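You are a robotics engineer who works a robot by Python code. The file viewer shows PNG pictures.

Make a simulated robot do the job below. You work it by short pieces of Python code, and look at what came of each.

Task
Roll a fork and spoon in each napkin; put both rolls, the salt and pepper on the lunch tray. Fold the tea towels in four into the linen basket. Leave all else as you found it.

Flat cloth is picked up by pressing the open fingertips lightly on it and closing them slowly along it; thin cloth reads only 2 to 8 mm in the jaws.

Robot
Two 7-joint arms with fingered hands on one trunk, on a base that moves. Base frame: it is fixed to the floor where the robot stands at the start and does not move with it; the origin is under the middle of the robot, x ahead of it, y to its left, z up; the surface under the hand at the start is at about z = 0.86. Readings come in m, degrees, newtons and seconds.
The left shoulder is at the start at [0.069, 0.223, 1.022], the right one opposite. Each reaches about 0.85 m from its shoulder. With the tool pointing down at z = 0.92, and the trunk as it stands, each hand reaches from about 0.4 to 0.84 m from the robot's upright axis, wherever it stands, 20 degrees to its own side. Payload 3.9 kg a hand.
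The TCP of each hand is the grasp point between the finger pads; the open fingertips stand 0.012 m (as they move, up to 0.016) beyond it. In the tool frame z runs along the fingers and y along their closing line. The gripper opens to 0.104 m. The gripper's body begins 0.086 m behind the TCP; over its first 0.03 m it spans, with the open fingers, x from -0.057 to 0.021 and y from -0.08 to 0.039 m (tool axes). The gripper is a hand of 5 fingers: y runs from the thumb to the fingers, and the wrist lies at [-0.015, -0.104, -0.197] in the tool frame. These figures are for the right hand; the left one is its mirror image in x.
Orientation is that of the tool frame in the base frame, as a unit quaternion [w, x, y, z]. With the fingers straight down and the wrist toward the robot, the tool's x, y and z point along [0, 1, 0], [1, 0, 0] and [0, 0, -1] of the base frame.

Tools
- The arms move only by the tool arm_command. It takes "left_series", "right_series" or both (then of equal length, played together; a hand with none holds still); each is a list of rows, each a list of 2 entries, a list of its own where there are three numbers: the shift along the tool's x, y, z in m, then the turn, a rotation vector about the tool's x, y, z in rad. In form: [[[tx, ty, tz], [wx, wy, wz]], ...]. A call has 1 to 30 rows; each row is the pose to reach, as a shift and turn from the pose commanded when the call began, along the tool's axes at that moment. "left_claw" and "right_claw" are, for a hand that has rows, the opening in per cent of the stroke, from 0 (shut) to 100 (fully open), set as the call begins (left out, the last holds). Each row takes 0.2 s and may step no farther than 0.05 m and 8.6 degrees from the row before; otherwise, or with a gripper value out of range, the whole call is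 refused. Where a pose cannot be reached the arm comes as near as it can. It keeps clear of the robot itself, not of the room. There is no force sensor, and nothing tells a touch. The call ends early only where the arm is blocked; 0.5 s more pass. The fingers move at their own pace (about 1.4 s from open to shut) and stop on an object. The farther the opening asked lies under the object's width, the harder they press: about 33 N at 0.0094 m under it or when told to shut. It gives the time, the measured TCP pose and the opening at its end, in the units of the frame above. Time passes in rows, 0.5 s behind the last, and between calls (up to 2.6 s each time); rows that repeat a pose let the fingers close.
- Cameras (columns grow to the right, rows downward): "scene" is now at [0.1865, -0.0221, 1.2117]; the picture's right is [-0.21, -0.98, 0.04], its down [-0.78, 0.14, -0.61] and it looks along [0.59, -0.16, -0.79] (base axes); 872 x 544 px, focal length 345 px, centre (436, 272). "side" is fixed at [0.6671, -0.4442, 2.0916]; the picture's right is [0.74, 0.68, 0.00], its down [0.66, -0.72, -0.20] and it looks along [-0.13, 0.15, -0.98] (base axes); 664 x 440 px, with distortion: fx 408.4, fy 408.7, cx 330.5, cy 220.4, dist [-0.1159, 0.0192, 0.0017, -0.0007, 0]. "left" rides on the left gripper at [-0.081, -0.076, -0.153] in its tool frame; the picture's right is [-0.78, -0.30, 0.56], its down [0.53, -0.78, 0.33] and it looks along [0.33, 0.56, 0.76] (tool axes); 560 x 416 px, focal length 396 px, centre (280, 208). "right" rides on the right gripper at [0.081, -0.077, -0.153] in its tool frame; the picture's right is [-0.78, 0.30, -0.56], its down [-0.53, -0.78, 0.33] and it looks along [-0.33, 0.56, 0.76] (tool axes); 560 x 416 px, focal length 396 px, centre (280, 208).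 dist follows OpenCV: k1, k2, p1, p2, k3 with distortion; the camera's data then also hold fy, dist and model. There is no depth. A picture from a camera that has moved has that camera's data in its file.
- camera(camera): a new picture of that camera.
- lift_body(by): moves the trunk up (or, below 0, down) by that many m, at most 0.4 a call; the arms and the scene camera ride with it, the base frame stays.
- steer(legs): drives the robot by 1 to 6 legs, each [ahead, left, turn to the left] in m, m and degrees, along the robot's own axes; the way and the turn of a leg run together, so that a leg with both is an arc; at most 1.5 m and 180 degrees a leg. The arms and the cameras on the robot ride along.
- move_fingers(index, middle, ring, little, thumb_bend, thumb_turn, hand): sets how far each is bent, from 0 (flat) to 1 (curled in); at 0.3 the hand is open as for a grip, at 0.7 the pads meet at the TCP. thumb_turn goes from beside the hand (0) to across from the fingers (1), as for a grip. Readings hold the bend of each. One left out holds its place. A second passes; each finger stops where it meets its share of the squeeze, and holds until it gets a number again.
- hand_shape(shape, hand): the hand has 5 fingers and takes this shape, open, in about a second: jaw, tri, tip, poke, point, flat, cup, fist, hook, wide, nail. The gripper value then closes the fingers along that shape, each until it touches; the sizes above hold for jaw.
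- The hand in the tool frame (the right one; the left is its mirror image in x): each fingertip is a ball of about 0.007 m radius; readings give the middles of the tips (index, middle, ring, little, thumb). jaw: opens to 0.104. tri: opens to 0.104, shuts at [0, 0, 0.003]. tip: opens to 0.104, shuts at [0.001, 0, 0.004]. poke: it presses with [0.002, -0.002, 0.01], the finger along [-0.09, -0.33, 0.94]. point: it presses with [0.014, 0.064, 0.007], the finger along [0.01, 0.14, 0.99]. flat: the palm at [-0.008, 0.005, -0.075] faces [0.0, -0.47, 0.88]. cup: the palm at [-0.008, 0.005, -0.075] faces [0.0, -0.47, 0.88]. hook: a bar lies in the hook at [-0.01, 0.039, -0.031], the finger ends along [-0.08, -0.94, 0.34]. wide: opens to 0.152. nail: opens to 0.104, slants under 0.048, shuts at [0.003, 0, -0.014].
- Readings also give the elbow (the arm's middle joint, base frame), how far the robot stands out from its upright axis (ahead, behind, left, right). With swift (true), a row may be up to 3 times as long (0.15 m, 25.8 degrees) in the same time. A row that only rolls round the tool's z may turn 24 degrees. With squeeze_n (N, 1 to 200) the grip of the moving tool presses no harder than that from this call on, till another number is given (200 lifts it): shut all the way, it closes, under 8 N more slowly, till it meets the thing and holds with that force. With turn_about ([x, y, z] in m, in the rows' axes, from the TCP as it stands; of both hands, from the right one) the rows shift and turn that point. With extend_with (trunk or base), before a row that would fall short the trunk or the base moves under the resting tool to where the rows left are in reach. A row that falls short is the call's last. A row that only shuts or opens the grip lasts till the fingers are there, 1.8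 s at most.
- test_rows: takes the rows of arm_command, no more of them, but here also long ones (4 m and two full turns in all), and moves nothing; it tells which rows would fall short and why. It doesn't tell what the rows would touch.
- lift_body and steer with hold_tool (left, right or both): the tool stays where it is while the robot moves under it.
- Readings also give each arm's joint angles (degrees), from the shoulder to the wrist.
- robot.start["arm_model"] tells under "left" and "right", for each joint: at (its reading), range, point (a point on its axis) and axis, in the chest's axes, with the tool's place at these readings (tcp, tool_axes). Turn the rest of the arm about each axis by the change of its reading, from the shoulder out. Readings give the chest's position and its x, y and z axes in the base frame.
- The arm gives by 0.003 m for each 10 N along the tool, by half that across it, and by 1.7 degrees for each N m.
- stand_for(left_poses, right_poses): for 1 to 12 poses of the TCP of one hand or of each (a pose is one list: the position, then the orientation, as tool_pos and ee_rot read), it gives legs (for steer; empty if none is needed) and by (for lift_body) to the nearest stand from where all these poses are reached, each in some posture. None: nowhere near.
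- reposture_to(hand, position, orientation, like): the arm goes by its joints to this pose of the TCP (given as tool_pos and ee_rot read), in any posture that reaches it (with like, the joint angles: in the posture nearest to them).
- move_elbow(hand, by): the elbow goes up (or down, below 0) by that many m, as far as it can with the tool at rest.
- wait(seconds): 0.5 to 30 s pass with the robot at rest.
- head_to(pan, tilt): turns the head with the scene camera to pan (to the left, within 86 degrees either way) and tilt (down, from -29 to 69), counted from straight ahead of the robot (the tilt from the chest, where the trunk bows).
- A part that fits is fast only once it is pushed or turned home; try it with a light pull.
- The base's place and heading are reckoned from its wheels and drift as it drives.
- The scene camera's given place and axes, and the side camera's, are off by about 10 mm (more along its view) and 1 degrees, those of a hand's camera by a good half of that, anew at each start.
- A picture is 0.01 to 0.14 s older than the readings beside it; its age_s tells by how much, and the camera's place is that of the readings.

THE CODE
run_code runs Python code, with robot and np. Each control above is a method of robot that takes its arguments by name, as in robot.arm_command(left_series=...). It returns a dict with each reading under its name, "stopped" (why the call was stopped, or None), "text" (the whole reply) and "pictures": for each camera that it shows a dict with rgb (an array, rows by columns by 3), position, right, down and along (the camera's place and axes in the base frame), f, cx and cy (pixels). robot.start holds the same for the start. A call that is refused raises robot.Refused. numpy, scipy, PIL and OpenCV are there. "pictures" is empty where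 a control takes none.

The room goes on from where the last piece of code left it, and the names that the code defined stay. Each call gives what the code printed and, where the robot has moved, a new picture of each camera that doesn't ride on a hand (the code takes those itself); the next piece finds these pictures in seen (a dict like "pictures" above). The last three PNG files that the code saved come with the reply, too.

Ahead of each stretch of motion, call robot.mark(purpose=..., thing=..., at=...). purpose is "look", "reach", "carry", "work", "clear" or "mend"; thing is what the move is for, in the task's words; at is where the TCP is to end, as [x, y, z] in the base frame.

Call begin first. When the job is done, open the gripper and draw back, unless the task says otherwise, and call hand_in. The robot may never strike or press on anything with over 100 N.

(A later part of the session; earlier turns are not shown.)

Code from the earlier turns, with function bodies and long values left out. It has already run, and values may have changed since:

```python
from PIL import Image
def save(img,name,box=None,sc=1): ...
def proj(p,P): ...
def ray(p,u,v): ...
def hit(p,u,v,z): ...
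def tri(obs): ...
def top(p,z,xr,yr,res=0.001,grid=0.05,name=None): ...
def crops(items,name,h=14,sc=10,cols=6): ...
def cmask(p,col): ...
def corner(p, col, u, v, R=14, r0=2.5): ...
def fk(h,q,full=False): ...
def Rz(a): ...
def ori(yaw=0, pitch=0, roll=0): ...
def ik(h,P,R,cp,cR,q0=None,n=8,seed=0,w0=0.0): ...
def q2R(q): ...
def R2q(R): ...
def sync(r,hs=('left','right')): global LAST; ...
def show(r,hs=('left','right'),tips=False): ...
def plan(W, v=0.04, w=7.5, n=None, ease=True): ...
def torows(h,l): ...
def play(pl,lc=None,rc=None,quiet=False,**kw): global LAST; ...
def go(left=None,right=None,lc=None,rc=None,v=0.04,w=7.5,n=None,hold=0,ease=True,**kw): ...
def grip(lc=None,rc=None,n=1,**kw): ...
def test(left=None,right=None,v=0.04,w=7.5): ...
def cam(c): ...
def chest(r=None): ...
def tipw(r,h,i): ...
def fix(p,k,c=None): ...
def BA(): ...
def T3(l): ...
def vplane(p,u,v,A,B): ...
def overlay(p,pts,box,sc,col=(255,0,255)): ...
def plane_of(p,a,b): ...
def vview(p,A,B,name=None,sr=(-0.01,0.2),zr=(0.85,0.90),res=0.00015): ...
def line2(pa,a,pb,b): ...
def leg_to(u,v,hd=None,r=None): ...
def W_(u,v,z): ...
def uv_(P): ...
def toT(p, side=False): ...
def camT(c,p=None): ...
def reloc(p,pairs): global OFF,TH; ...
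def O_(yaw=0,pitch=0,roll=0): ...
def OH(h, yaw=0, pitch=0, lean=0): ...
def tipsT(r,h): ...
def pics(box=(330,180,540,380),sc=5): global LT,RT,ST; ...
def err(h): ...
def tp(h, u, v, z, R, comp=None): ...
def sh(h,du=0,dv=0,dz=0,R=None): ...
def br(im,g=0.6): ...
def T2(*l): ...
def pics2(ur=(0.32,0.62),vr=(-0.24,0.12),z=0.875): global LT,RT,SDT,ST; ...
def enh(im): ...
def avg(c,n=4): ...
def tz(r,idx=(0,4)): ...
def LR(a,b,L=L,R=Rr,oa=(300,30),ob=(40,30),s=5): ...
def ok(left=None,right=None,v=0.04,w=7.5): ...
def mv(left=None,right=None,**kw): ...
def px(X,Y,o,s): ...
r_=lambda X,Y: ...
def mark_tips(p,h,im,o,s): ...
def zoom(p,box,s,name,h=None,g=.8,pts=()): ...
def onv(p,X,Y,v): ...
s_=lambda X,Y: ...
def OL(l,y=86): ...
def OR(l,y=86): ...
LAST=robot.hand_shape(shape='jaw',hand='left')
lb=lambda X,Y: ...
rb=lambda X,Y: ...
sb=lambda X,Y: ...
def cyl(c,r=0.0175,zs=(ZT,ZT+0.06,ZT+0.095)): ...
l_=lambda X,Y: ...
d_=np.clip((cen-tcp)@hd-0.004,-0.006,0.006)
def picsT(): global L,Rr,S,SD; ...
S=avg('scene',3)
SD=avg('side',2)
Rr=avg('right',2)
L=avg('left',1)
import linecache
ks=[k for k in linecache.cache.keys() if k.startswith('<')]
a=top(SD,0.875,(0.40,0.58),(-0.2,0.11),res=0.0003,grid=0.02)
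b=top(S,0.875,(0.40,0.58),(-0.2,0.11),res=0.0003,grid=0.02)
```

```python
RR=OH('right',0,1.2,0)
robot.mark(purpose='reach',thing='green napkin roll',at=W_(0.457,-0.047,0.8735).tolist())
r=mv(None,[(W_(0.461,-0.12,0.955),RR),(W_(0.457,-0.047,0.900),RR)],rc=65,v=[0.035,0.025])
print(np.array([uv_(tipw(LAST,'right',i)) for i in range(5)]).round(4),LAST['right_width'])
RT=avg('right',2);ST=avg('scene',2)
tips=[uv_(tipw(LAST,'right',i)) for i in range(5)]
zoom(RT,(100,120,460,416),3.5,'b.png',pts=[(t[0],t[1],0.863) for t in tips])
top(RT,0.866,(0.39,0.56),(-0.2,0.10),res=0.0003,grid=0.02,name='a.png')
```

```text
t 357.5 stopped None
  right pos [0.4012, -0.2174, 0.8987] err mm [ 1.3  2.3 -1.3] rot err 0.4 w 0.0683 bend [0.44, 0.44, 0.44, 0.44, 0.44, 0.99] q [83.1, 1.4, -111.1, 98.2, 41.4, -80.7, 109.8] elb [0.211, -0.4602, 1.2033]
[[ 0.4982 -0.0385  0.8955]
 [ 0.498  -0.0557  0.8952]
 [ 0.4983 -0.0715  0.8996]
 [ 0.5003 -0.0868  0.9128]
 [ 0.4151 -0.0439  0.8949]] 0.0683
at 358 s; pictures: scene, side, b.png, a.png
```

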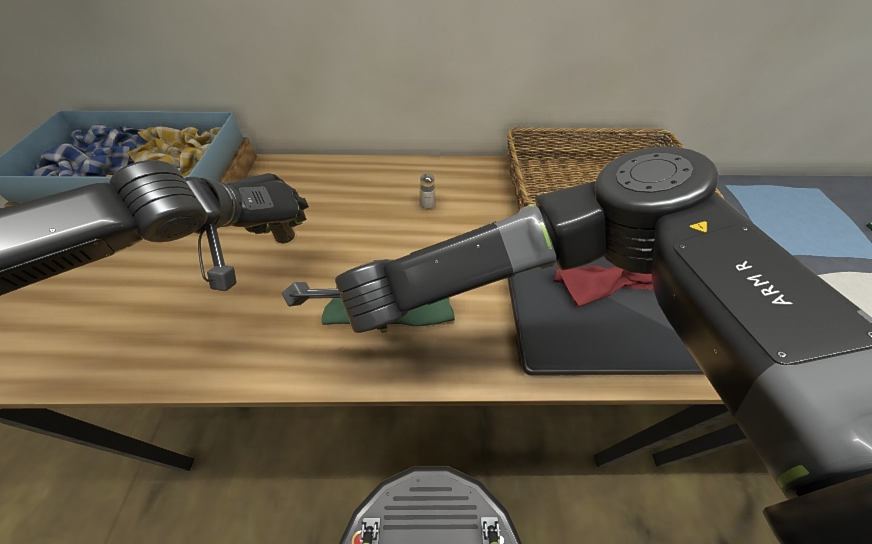

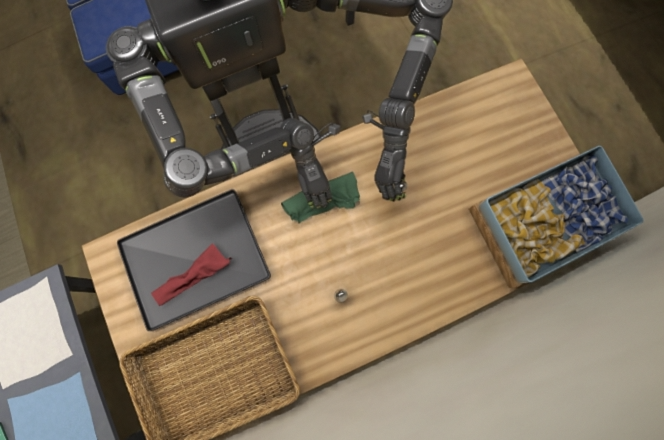

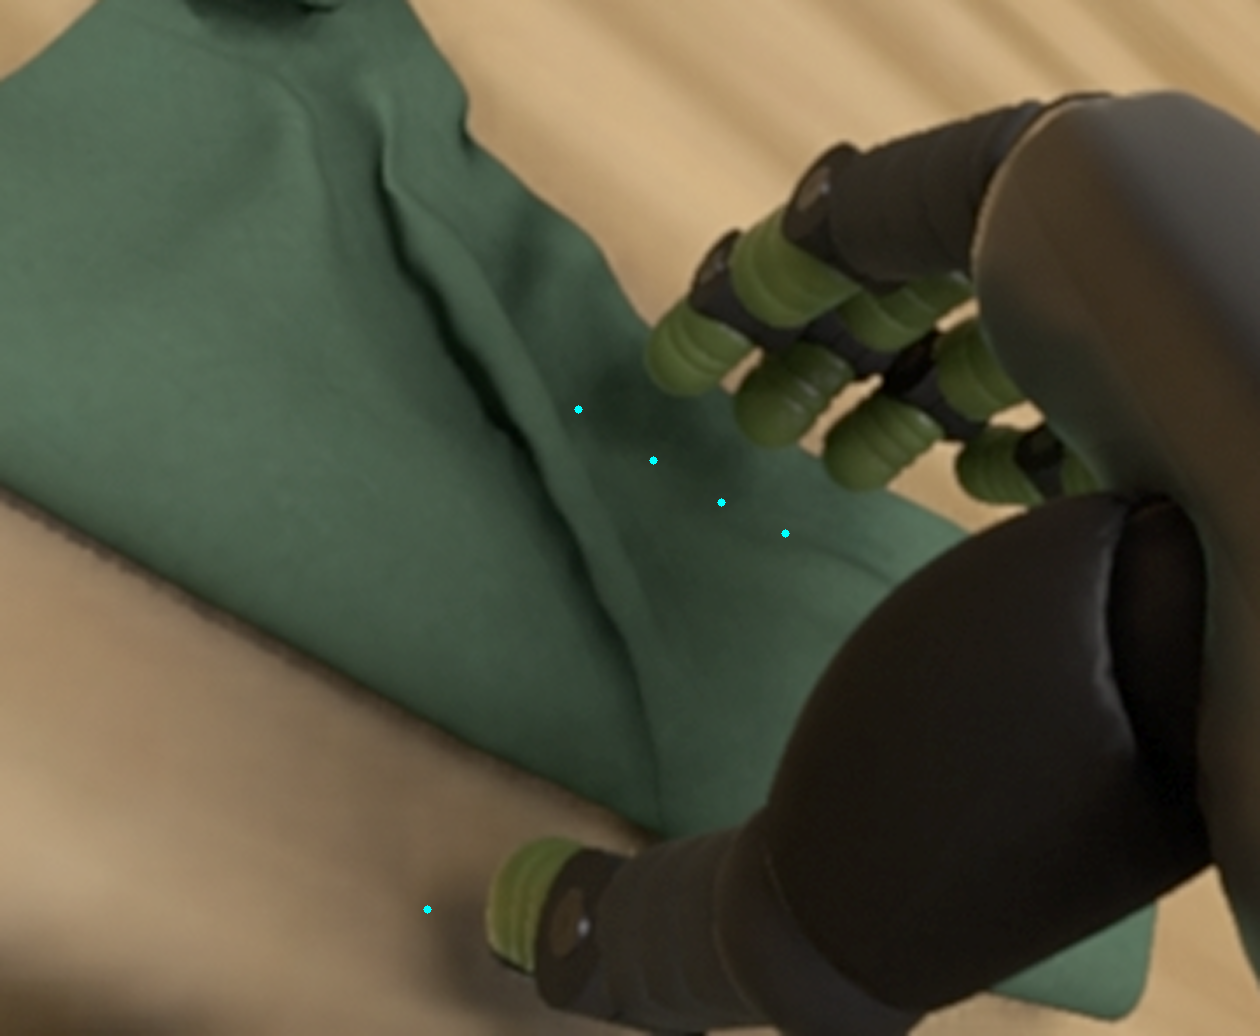

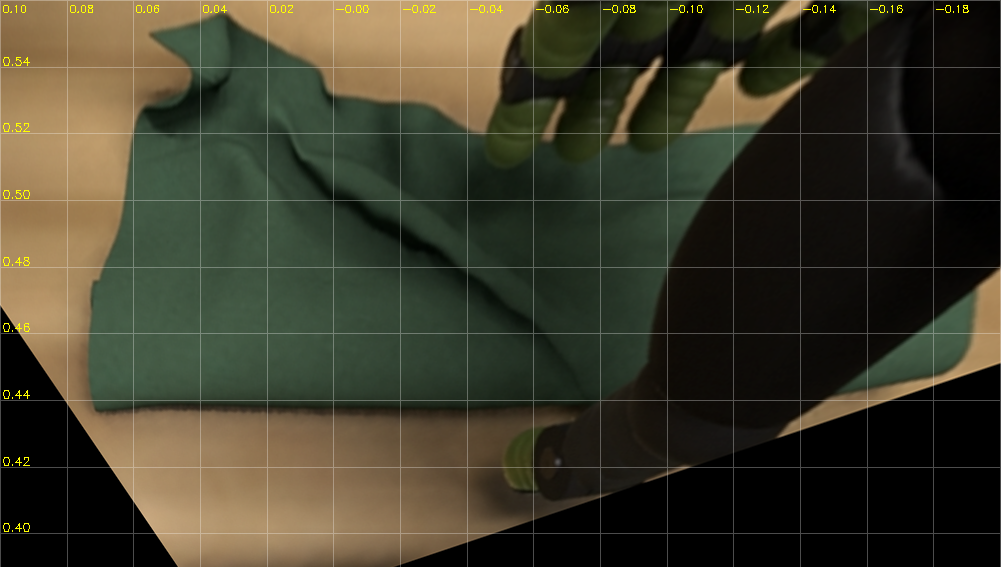

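```python
r=mv(None,[(W_(0.459,-0.050,0.8737),RR)],v=0.012,quiet=True)
print(np.array([uv_(tipw(LAST,'right',i)) for i in range(5)]).round(4),LAST['right_width'])
r=play({'right':[sh('right',0,0,z) for z in(0,0.001,0.002,0.003,0.004,0.005,0.0055,0.0055)]},None,0,squeeze_n=30)
print(np.array([uv_(tipw(LAST,'right',i)) for i in range(5)]).round(4))
pics2((0.38,0.60),(-0.22,0.12),0.872)
zoom(ST,(300,255,480,345),8,'c.png',g=.7);
```

```text
[[ 0.4992 -0.0425  0.8692]
 [ 0.499  -0.0597  0.8689]
 [ 0.4993 -0.0755  0.8733]
 [ 0.5014 -0.0908  0.8865]
 [ 0.4161 -0.048   0.8686]] 0.0683
t 361.7 stopped None
  right pos [0.4024, -0.2211, 0.881] err mm [1.8 2.1 1.8] rot err 0.5 w 0.0001 bend [0.69, 0.7, 0.71, 0.72, 0.7, 1.0] q [81.0, 1.9, -112.1, 96.8, 39.0, -79.3, 109.7] elb [0.2073, -0.4621, 1.1904]
[[ 0.4628 -0.0418  0.8763]
 [ 0.4641 -0.0585  0.8765]
 [ 0.4612 -0.0756  0.8801]
 [ 0.462  -0.0895  0.8937]
 [ 0.446  -0.0489  0.876 ]]
at 362 s; pictures: scene, side, a.png, b.png, c.png
```

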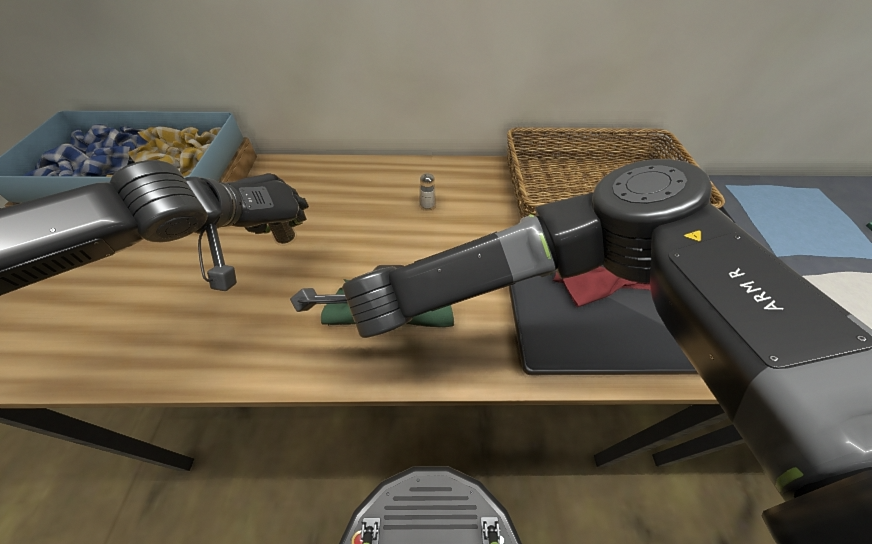

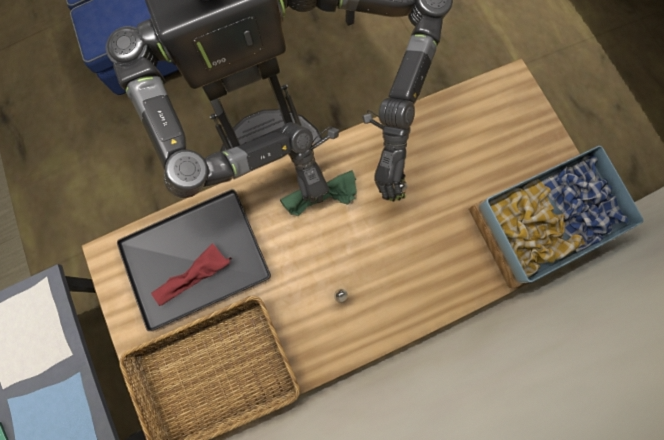

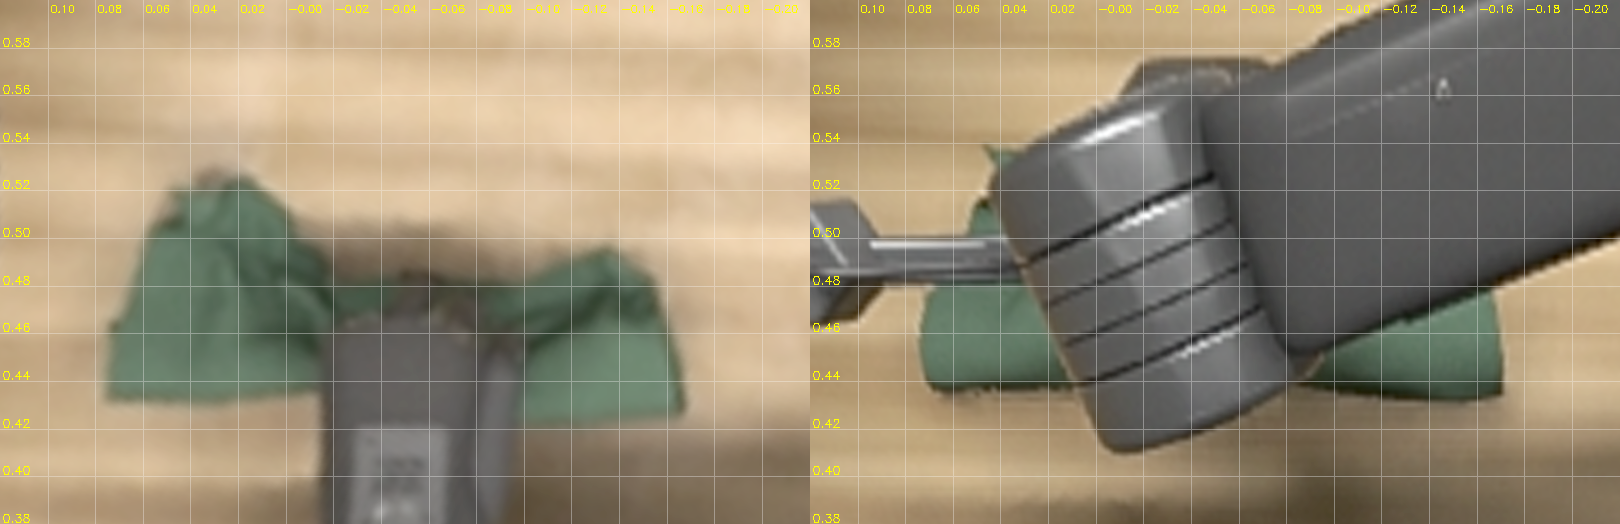

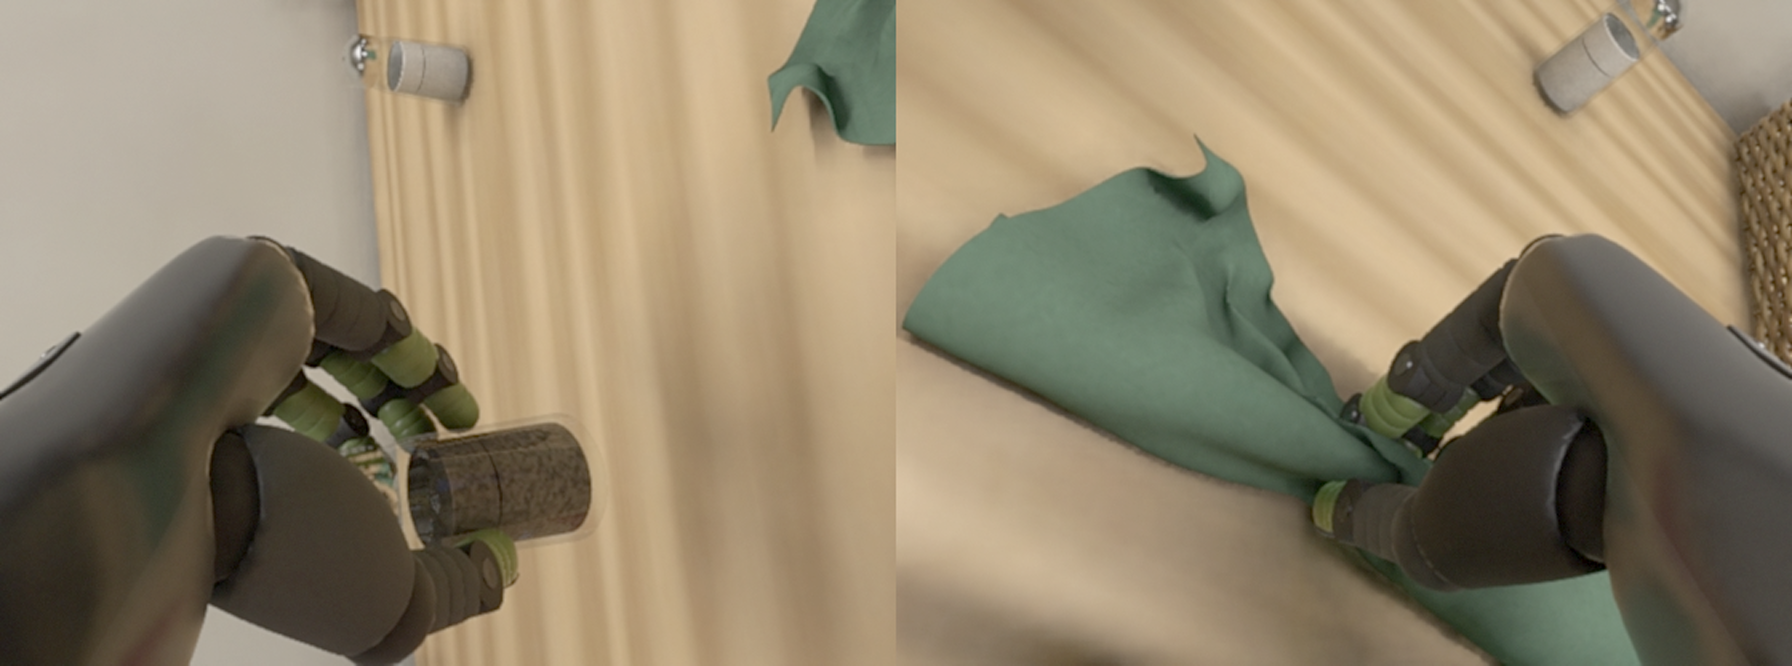

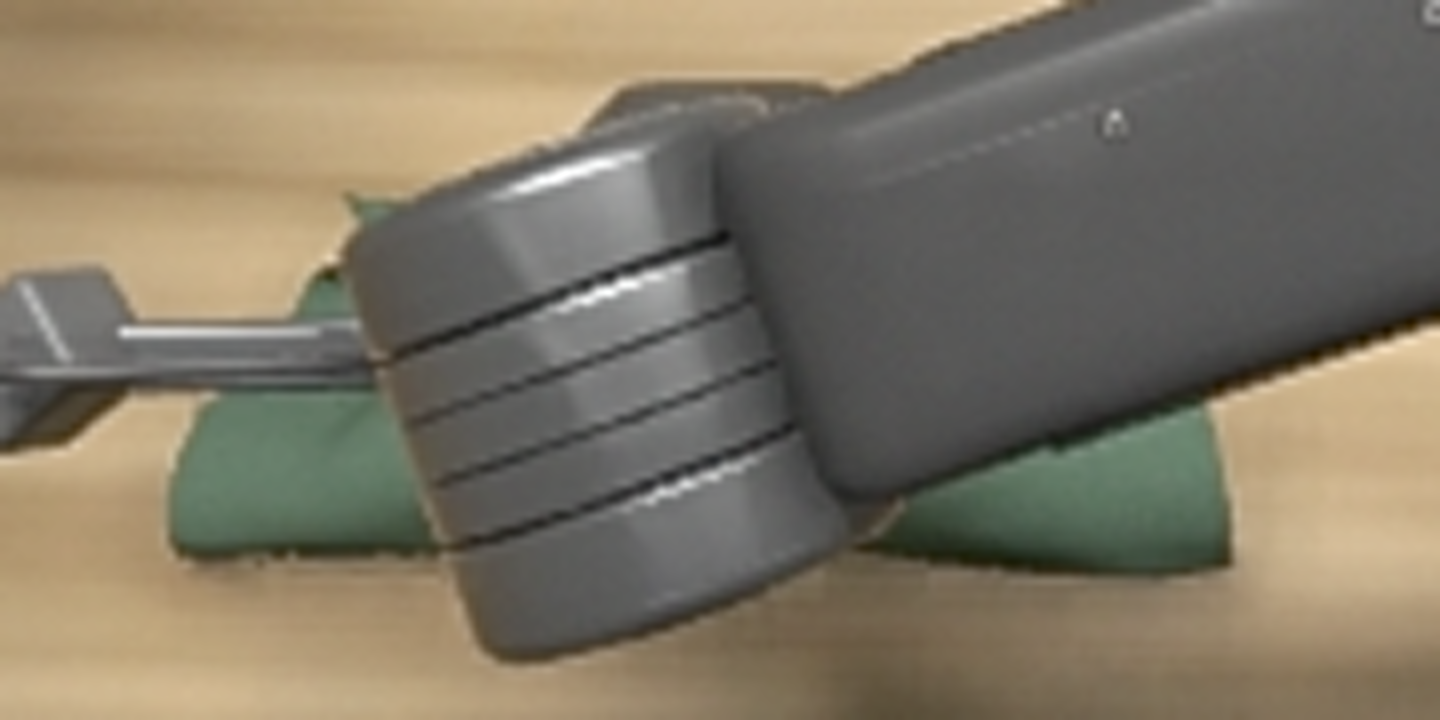

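```python
robot.mark(purpose='carry',thing='green napkin roll',at=W_(0.43,-0.51,0.885).tolist())
r=mv(None,[sh('right',0,0,0.03)],v=0.007)
print(np.array([uv_(tipw(LAST,'right',i)) for i in range(5)]).round(4))
pics2((0.38,0.60),(-0.22,0.12),0.89)
zoom(ST,(290,255,480,360),8,'c.png',g=.7);
```

```text
t 364.1 stopped None
  right pos [0.4005, -0.2228, 0.9083] err mm [-0.1  0.4 -0.9] rot err 0.4 w 0.0001 bend [0.69, 0.71, 0.71, 0.72, 0.7, 1.0] q [84.0, 2.7, -110.1, 99.6, 42.0, -81.2, 109.1] elb [0.2086, -0.4663, 1.2059]
[[ 0.4627 -0.044   0.905 ]
 [ 0.4625 -0.0605  0.9037]
 [ 0.4601 -0.0779  0.9074]
 [ 0.4609 -0.0919  0.9208]
 [ 0.4493 -0.0516  0.904 ]]
at 365 s; pictures: scene, side, a.png, b.png, c.png
```

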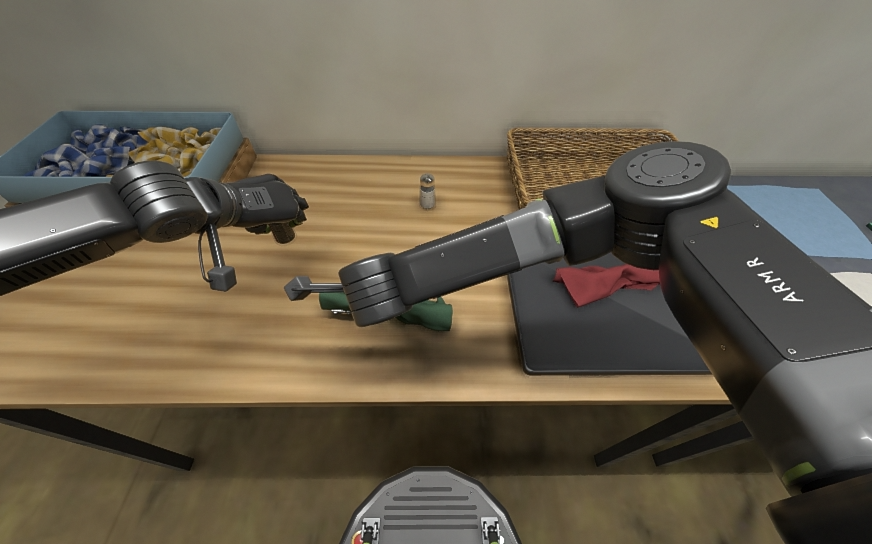

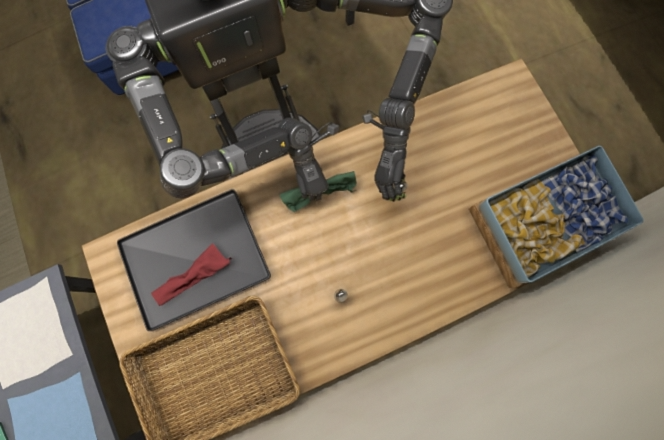

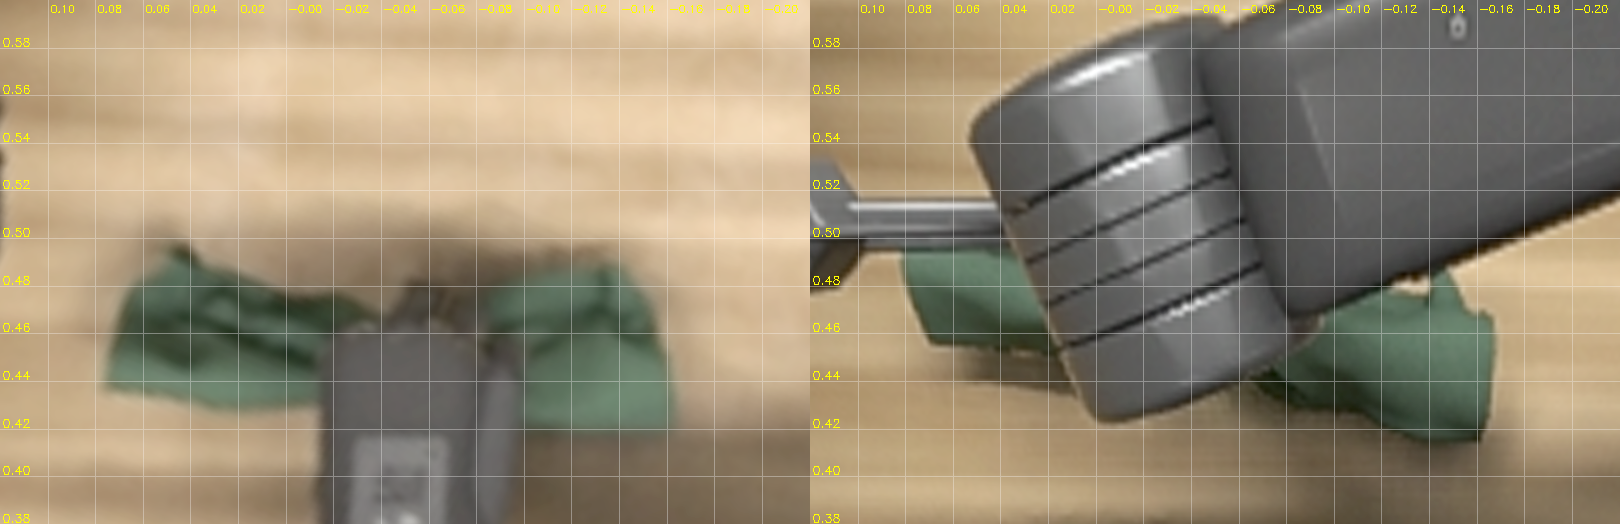

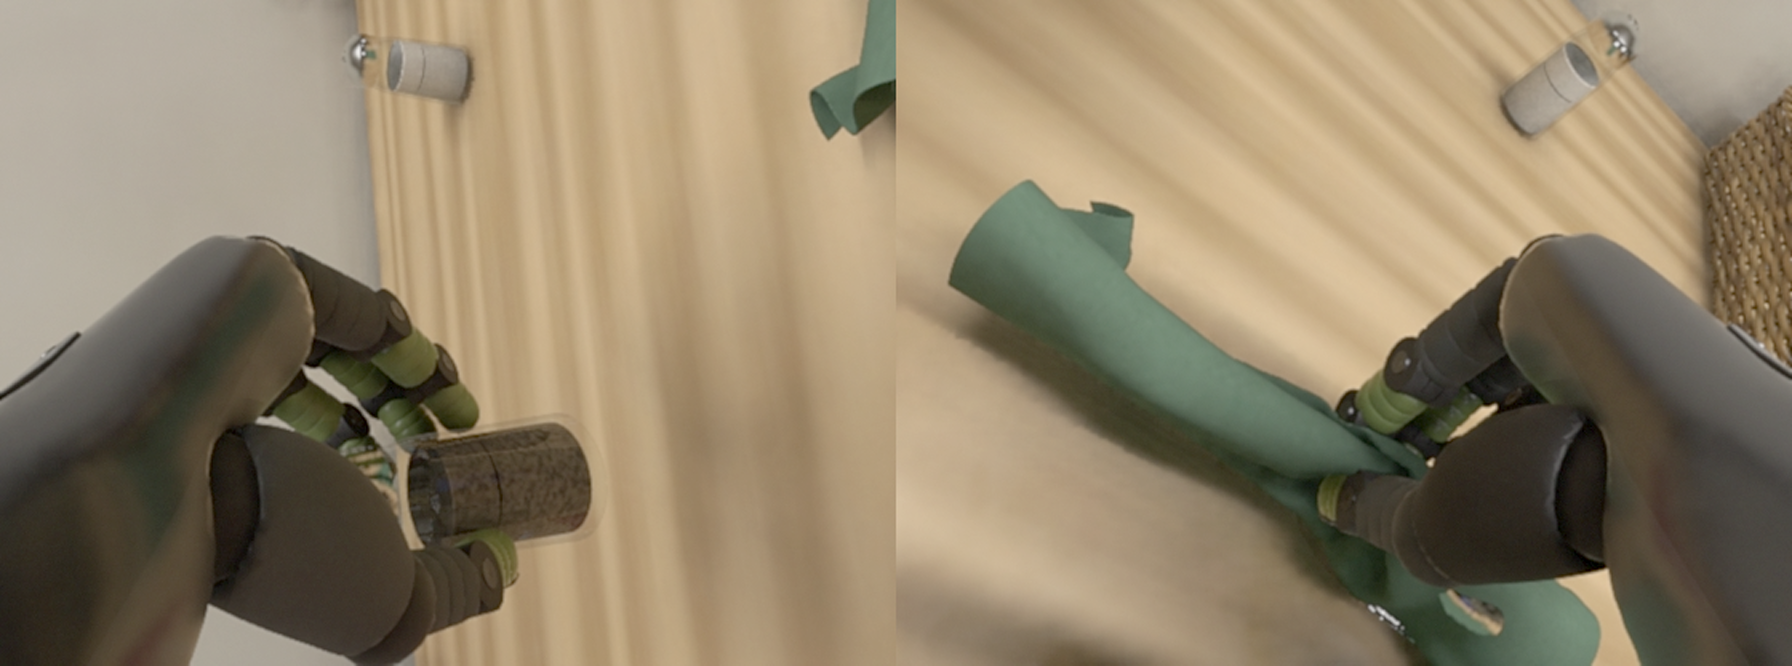

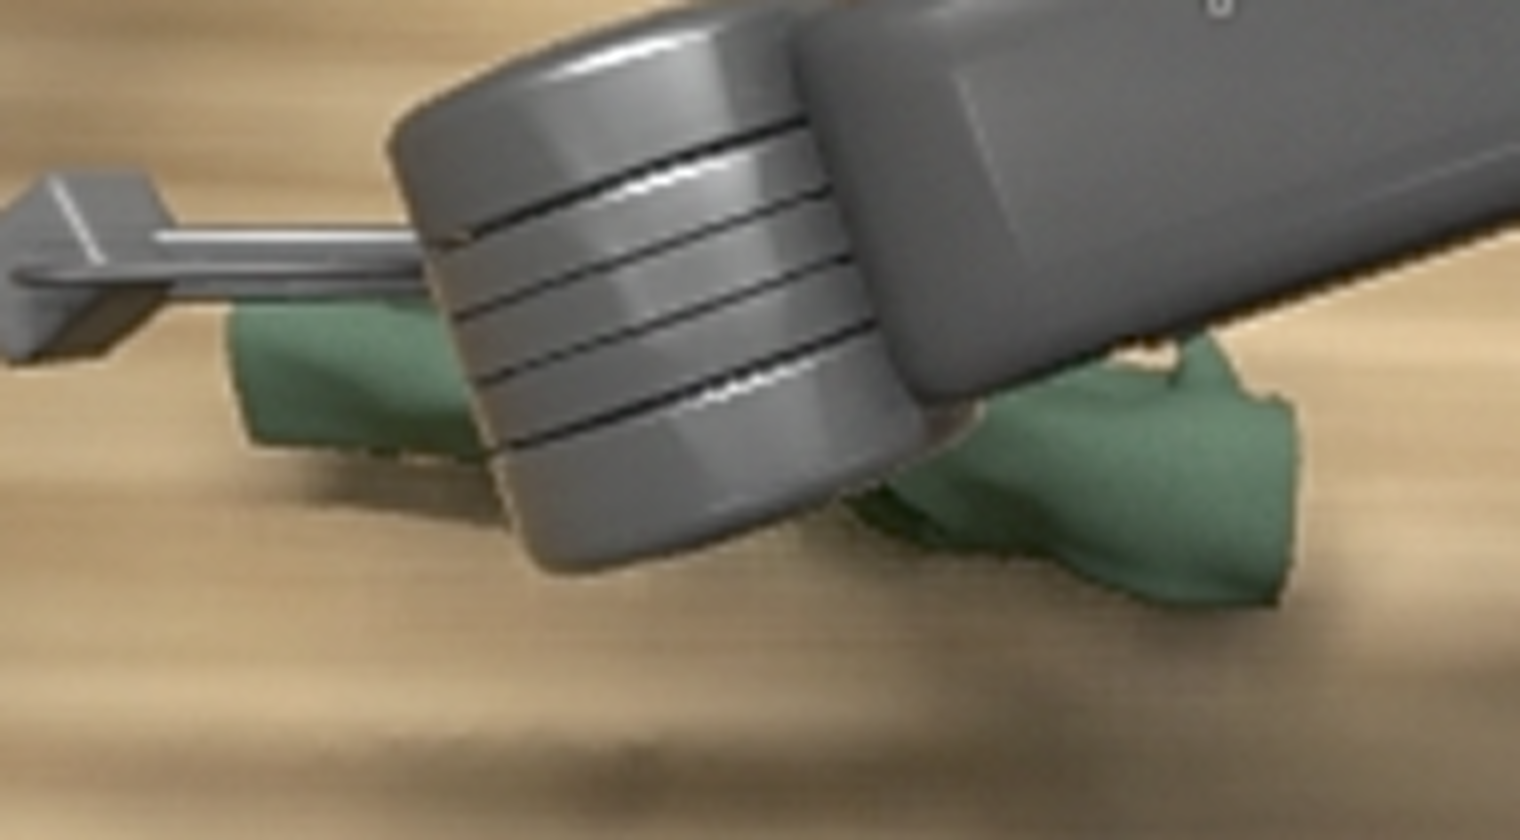

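```python
S=avg('scene',3);Rr=avg('right',3);L=avg('left',2);SD=avg('side',3)
zoom(S,(290,265,480,360),8,'c.png',g=.6);
zoom(Rr,(0,80,460,416),3.4,'b.png',g=.55)
a=zoom(SD,(265,160,375,225),10,None,g=.7);b=zoom(L,(460,0,560,130),5,None,g=.6)
Image.fromarray(np.hstack([a,b])).save('a.png')
```

```text
at 367 s; pictures: c.png, b.png, a.png
```

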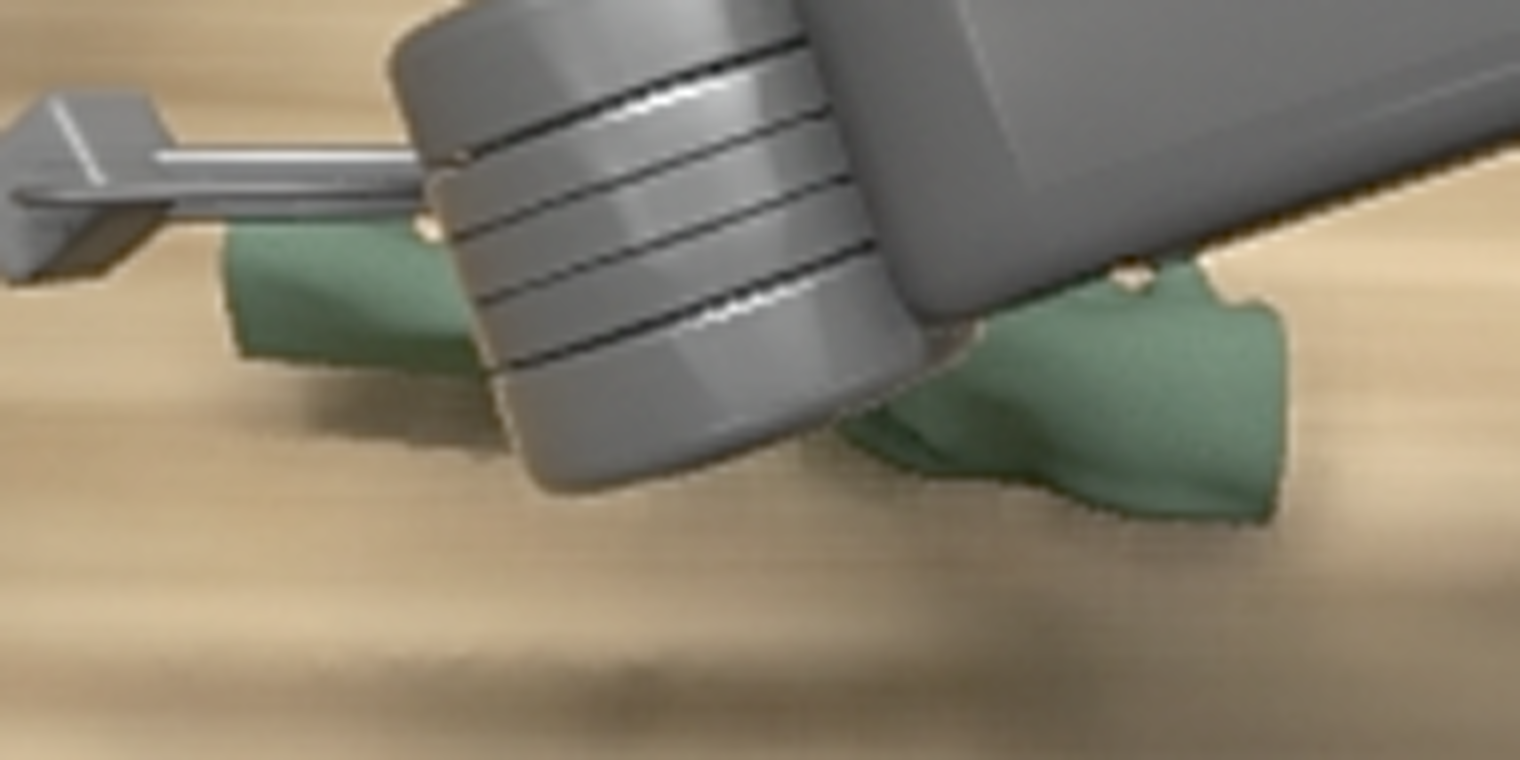

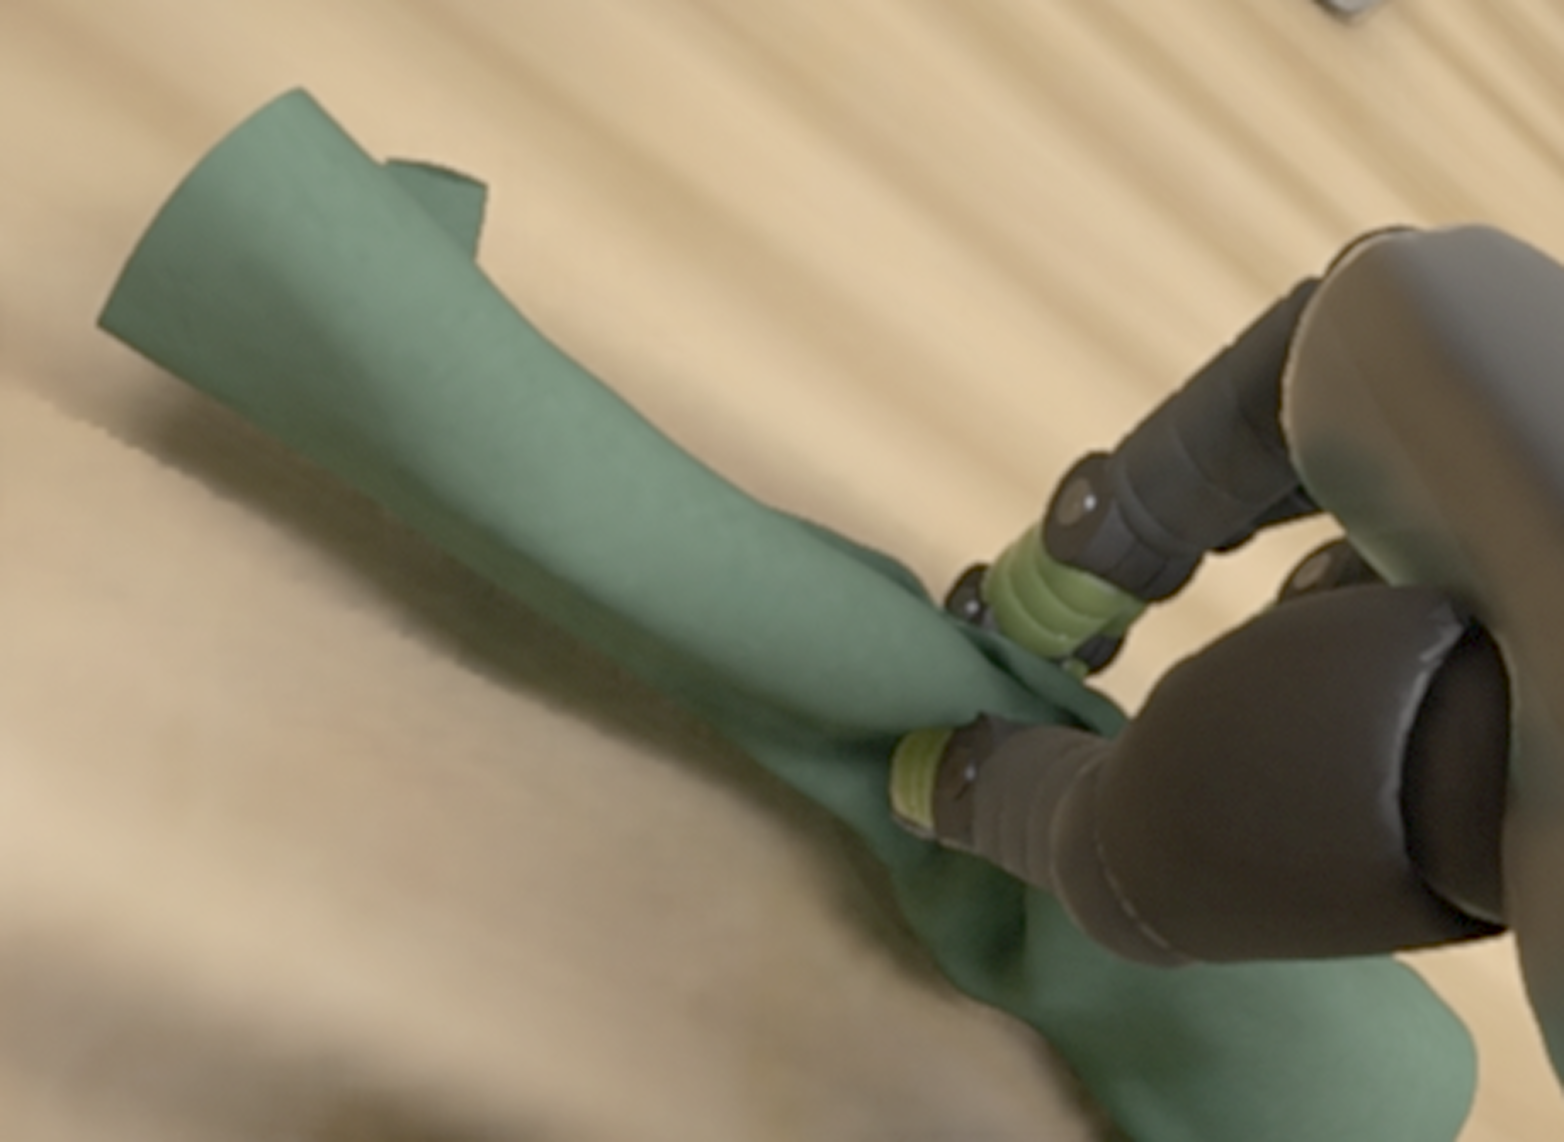

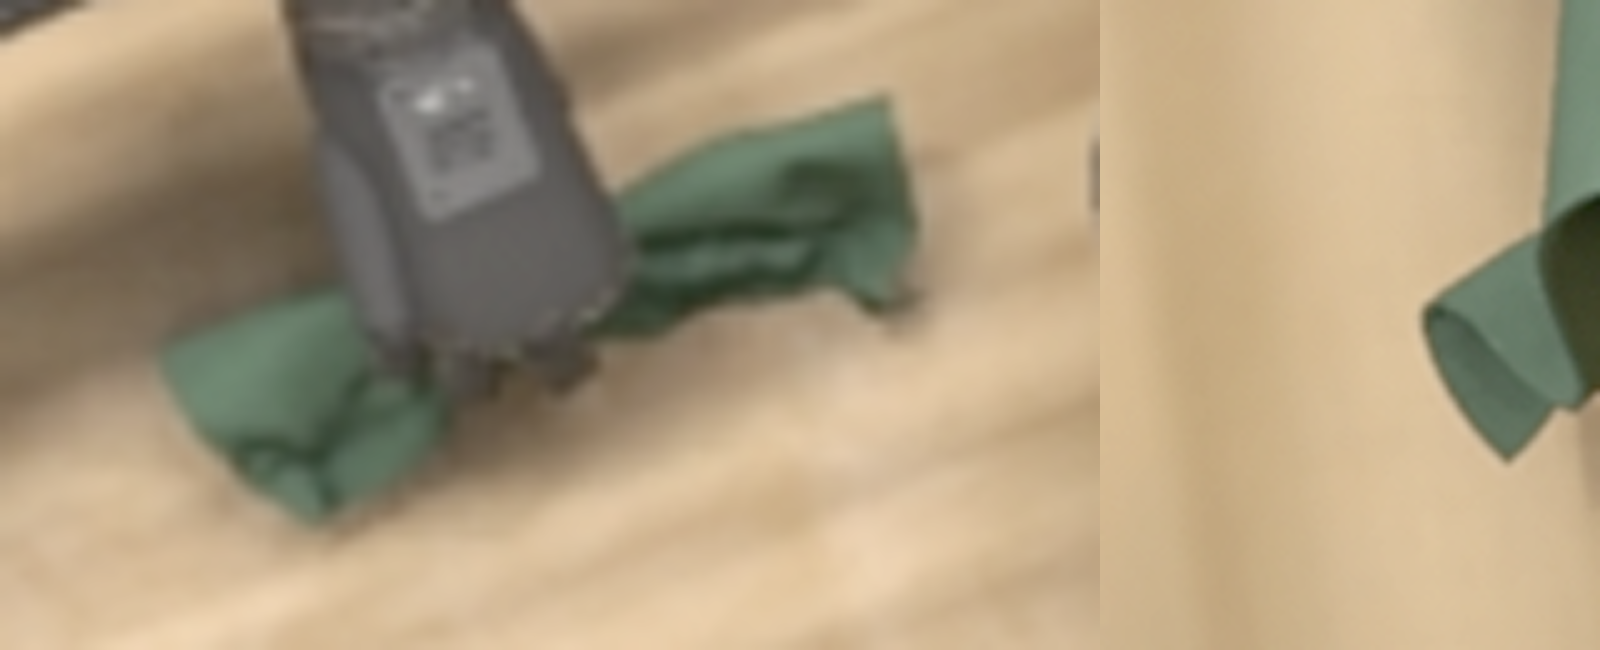

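```python
ims=[zoom(seen['scene'],(300,275,470,345),5,None,g=.6)]
for i in range(3): ims.append(zoom(cam('scene'),(300,275,470,345),5,None,g=.6))
Image.fromarray(np.vstack([np.hstack(ims[:2]),np.hstack(ims[2:])])).save('a.png')
ims=[zoom(RT,(0,80,460,416),1.8,None,g=.55)]
for i in range(3): ims.append(zoom(cam('right'),(0,80,460,416),1.8,None,g=.55))
Image.fromarray(np.vstack([np.hstack(ims[:2]),np.hstack(ims[2:])])).save('b.png')
```

```text
at 367 s; pictures: a.png, b.png
```

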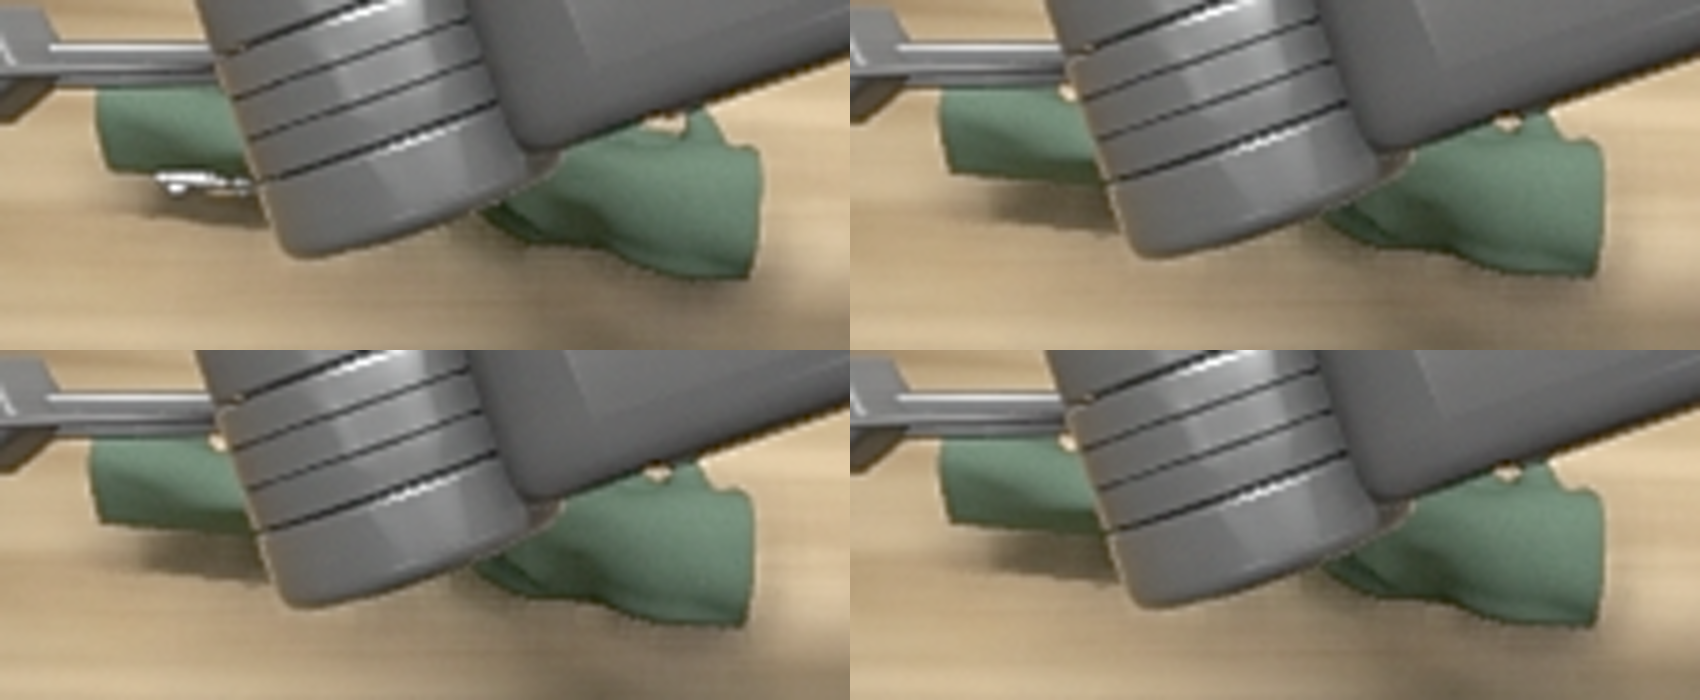

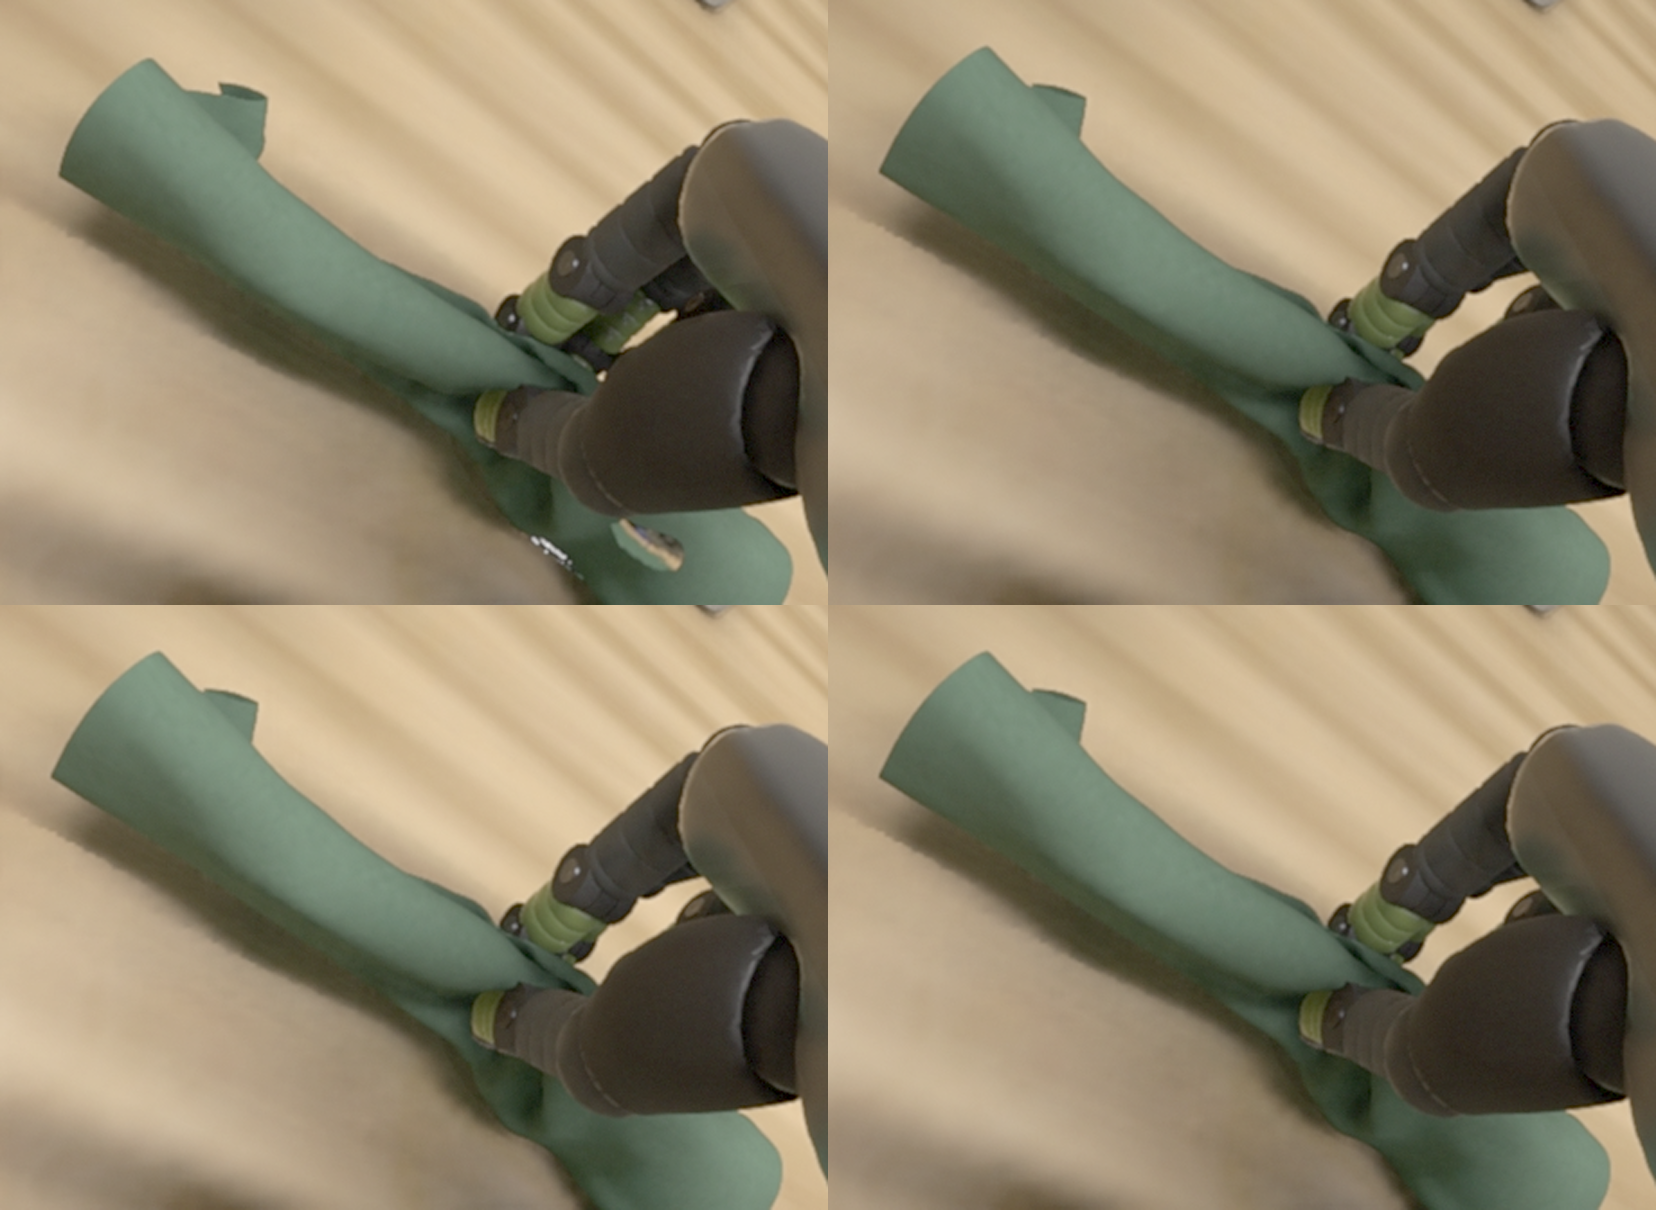

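```python
r=robot.camera(camera='right');print(r['right_bend'],r['right_fingertips'],r['right_width'])
print(np.array([uv_(tipw(r,'right',i)) for i in range(5)]).round(4))
s_=lambda X,Y:(S,*px(X,Y,(290,265),8)); r_=lambda X,Y:(Rr,*px(X,Y,(0,80),3.4)); d_=lambda X,Y:(SD,*px(X,Y,(265,160),10))
print('left near corner');T2(s_(238,355),r_(98,324),d_(888,97))
print('right near corner');T2(s_(1272,520),d_(160,355))
print('bulge');T2(s_(935,472),r_(975,998))
```

```text
Traceback (most recent call last):
  File "code140", line 2, in <module>
    r=robot.camera(camera='right');print(r['right_bend'],r['right_fingertips'],r['right_width'])
                                         ~^^^^^^^^^^^^^^
KeyError: 'right_bend'
at 367 s; pictures: none, as the robot has not moved
```

```python
s_=lambda X,Y:(S,*px(X,Y,(290,265),8)); r_=lambda X,Y:(Rr,*px(X,Y,(0,80),3.4)); d_=lambda X,Y:(SD,*px(X,Y,(265,160),10))
print('left near corner');T2(s_(238,355),r_(98,324),d_(888,97));T2(s_(238,355),r_(98,324))
print('right near corner');T2(s_(1272,520),d_(160,355))
print('bulge');T2(s_(935,472),r_(975,998))
print(r.keys())
```

```text
left near corner
[0.4442 0.0692 0.9103] [[-2.3, 0.6], [-0.5, -4.0], [-1.3, 0.8]]
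[0.4452 0.0674 0.9084] [[-0.8, 0.7], [5.7, -0.9]]
right near corner
[ 0.4191 -0.1597  0.885 ] [[-0.6, -0.0], [-0.3, 0.1]]
bulge
[ 0.4352 -0.0844  0.8738] [[-0.3, 1.0], [2.6, -2.6]]
dict_keys(['stopped', 'text', 'taken', 'pictures'])
at 367 s; pictures: none, as the robot has not moved
```

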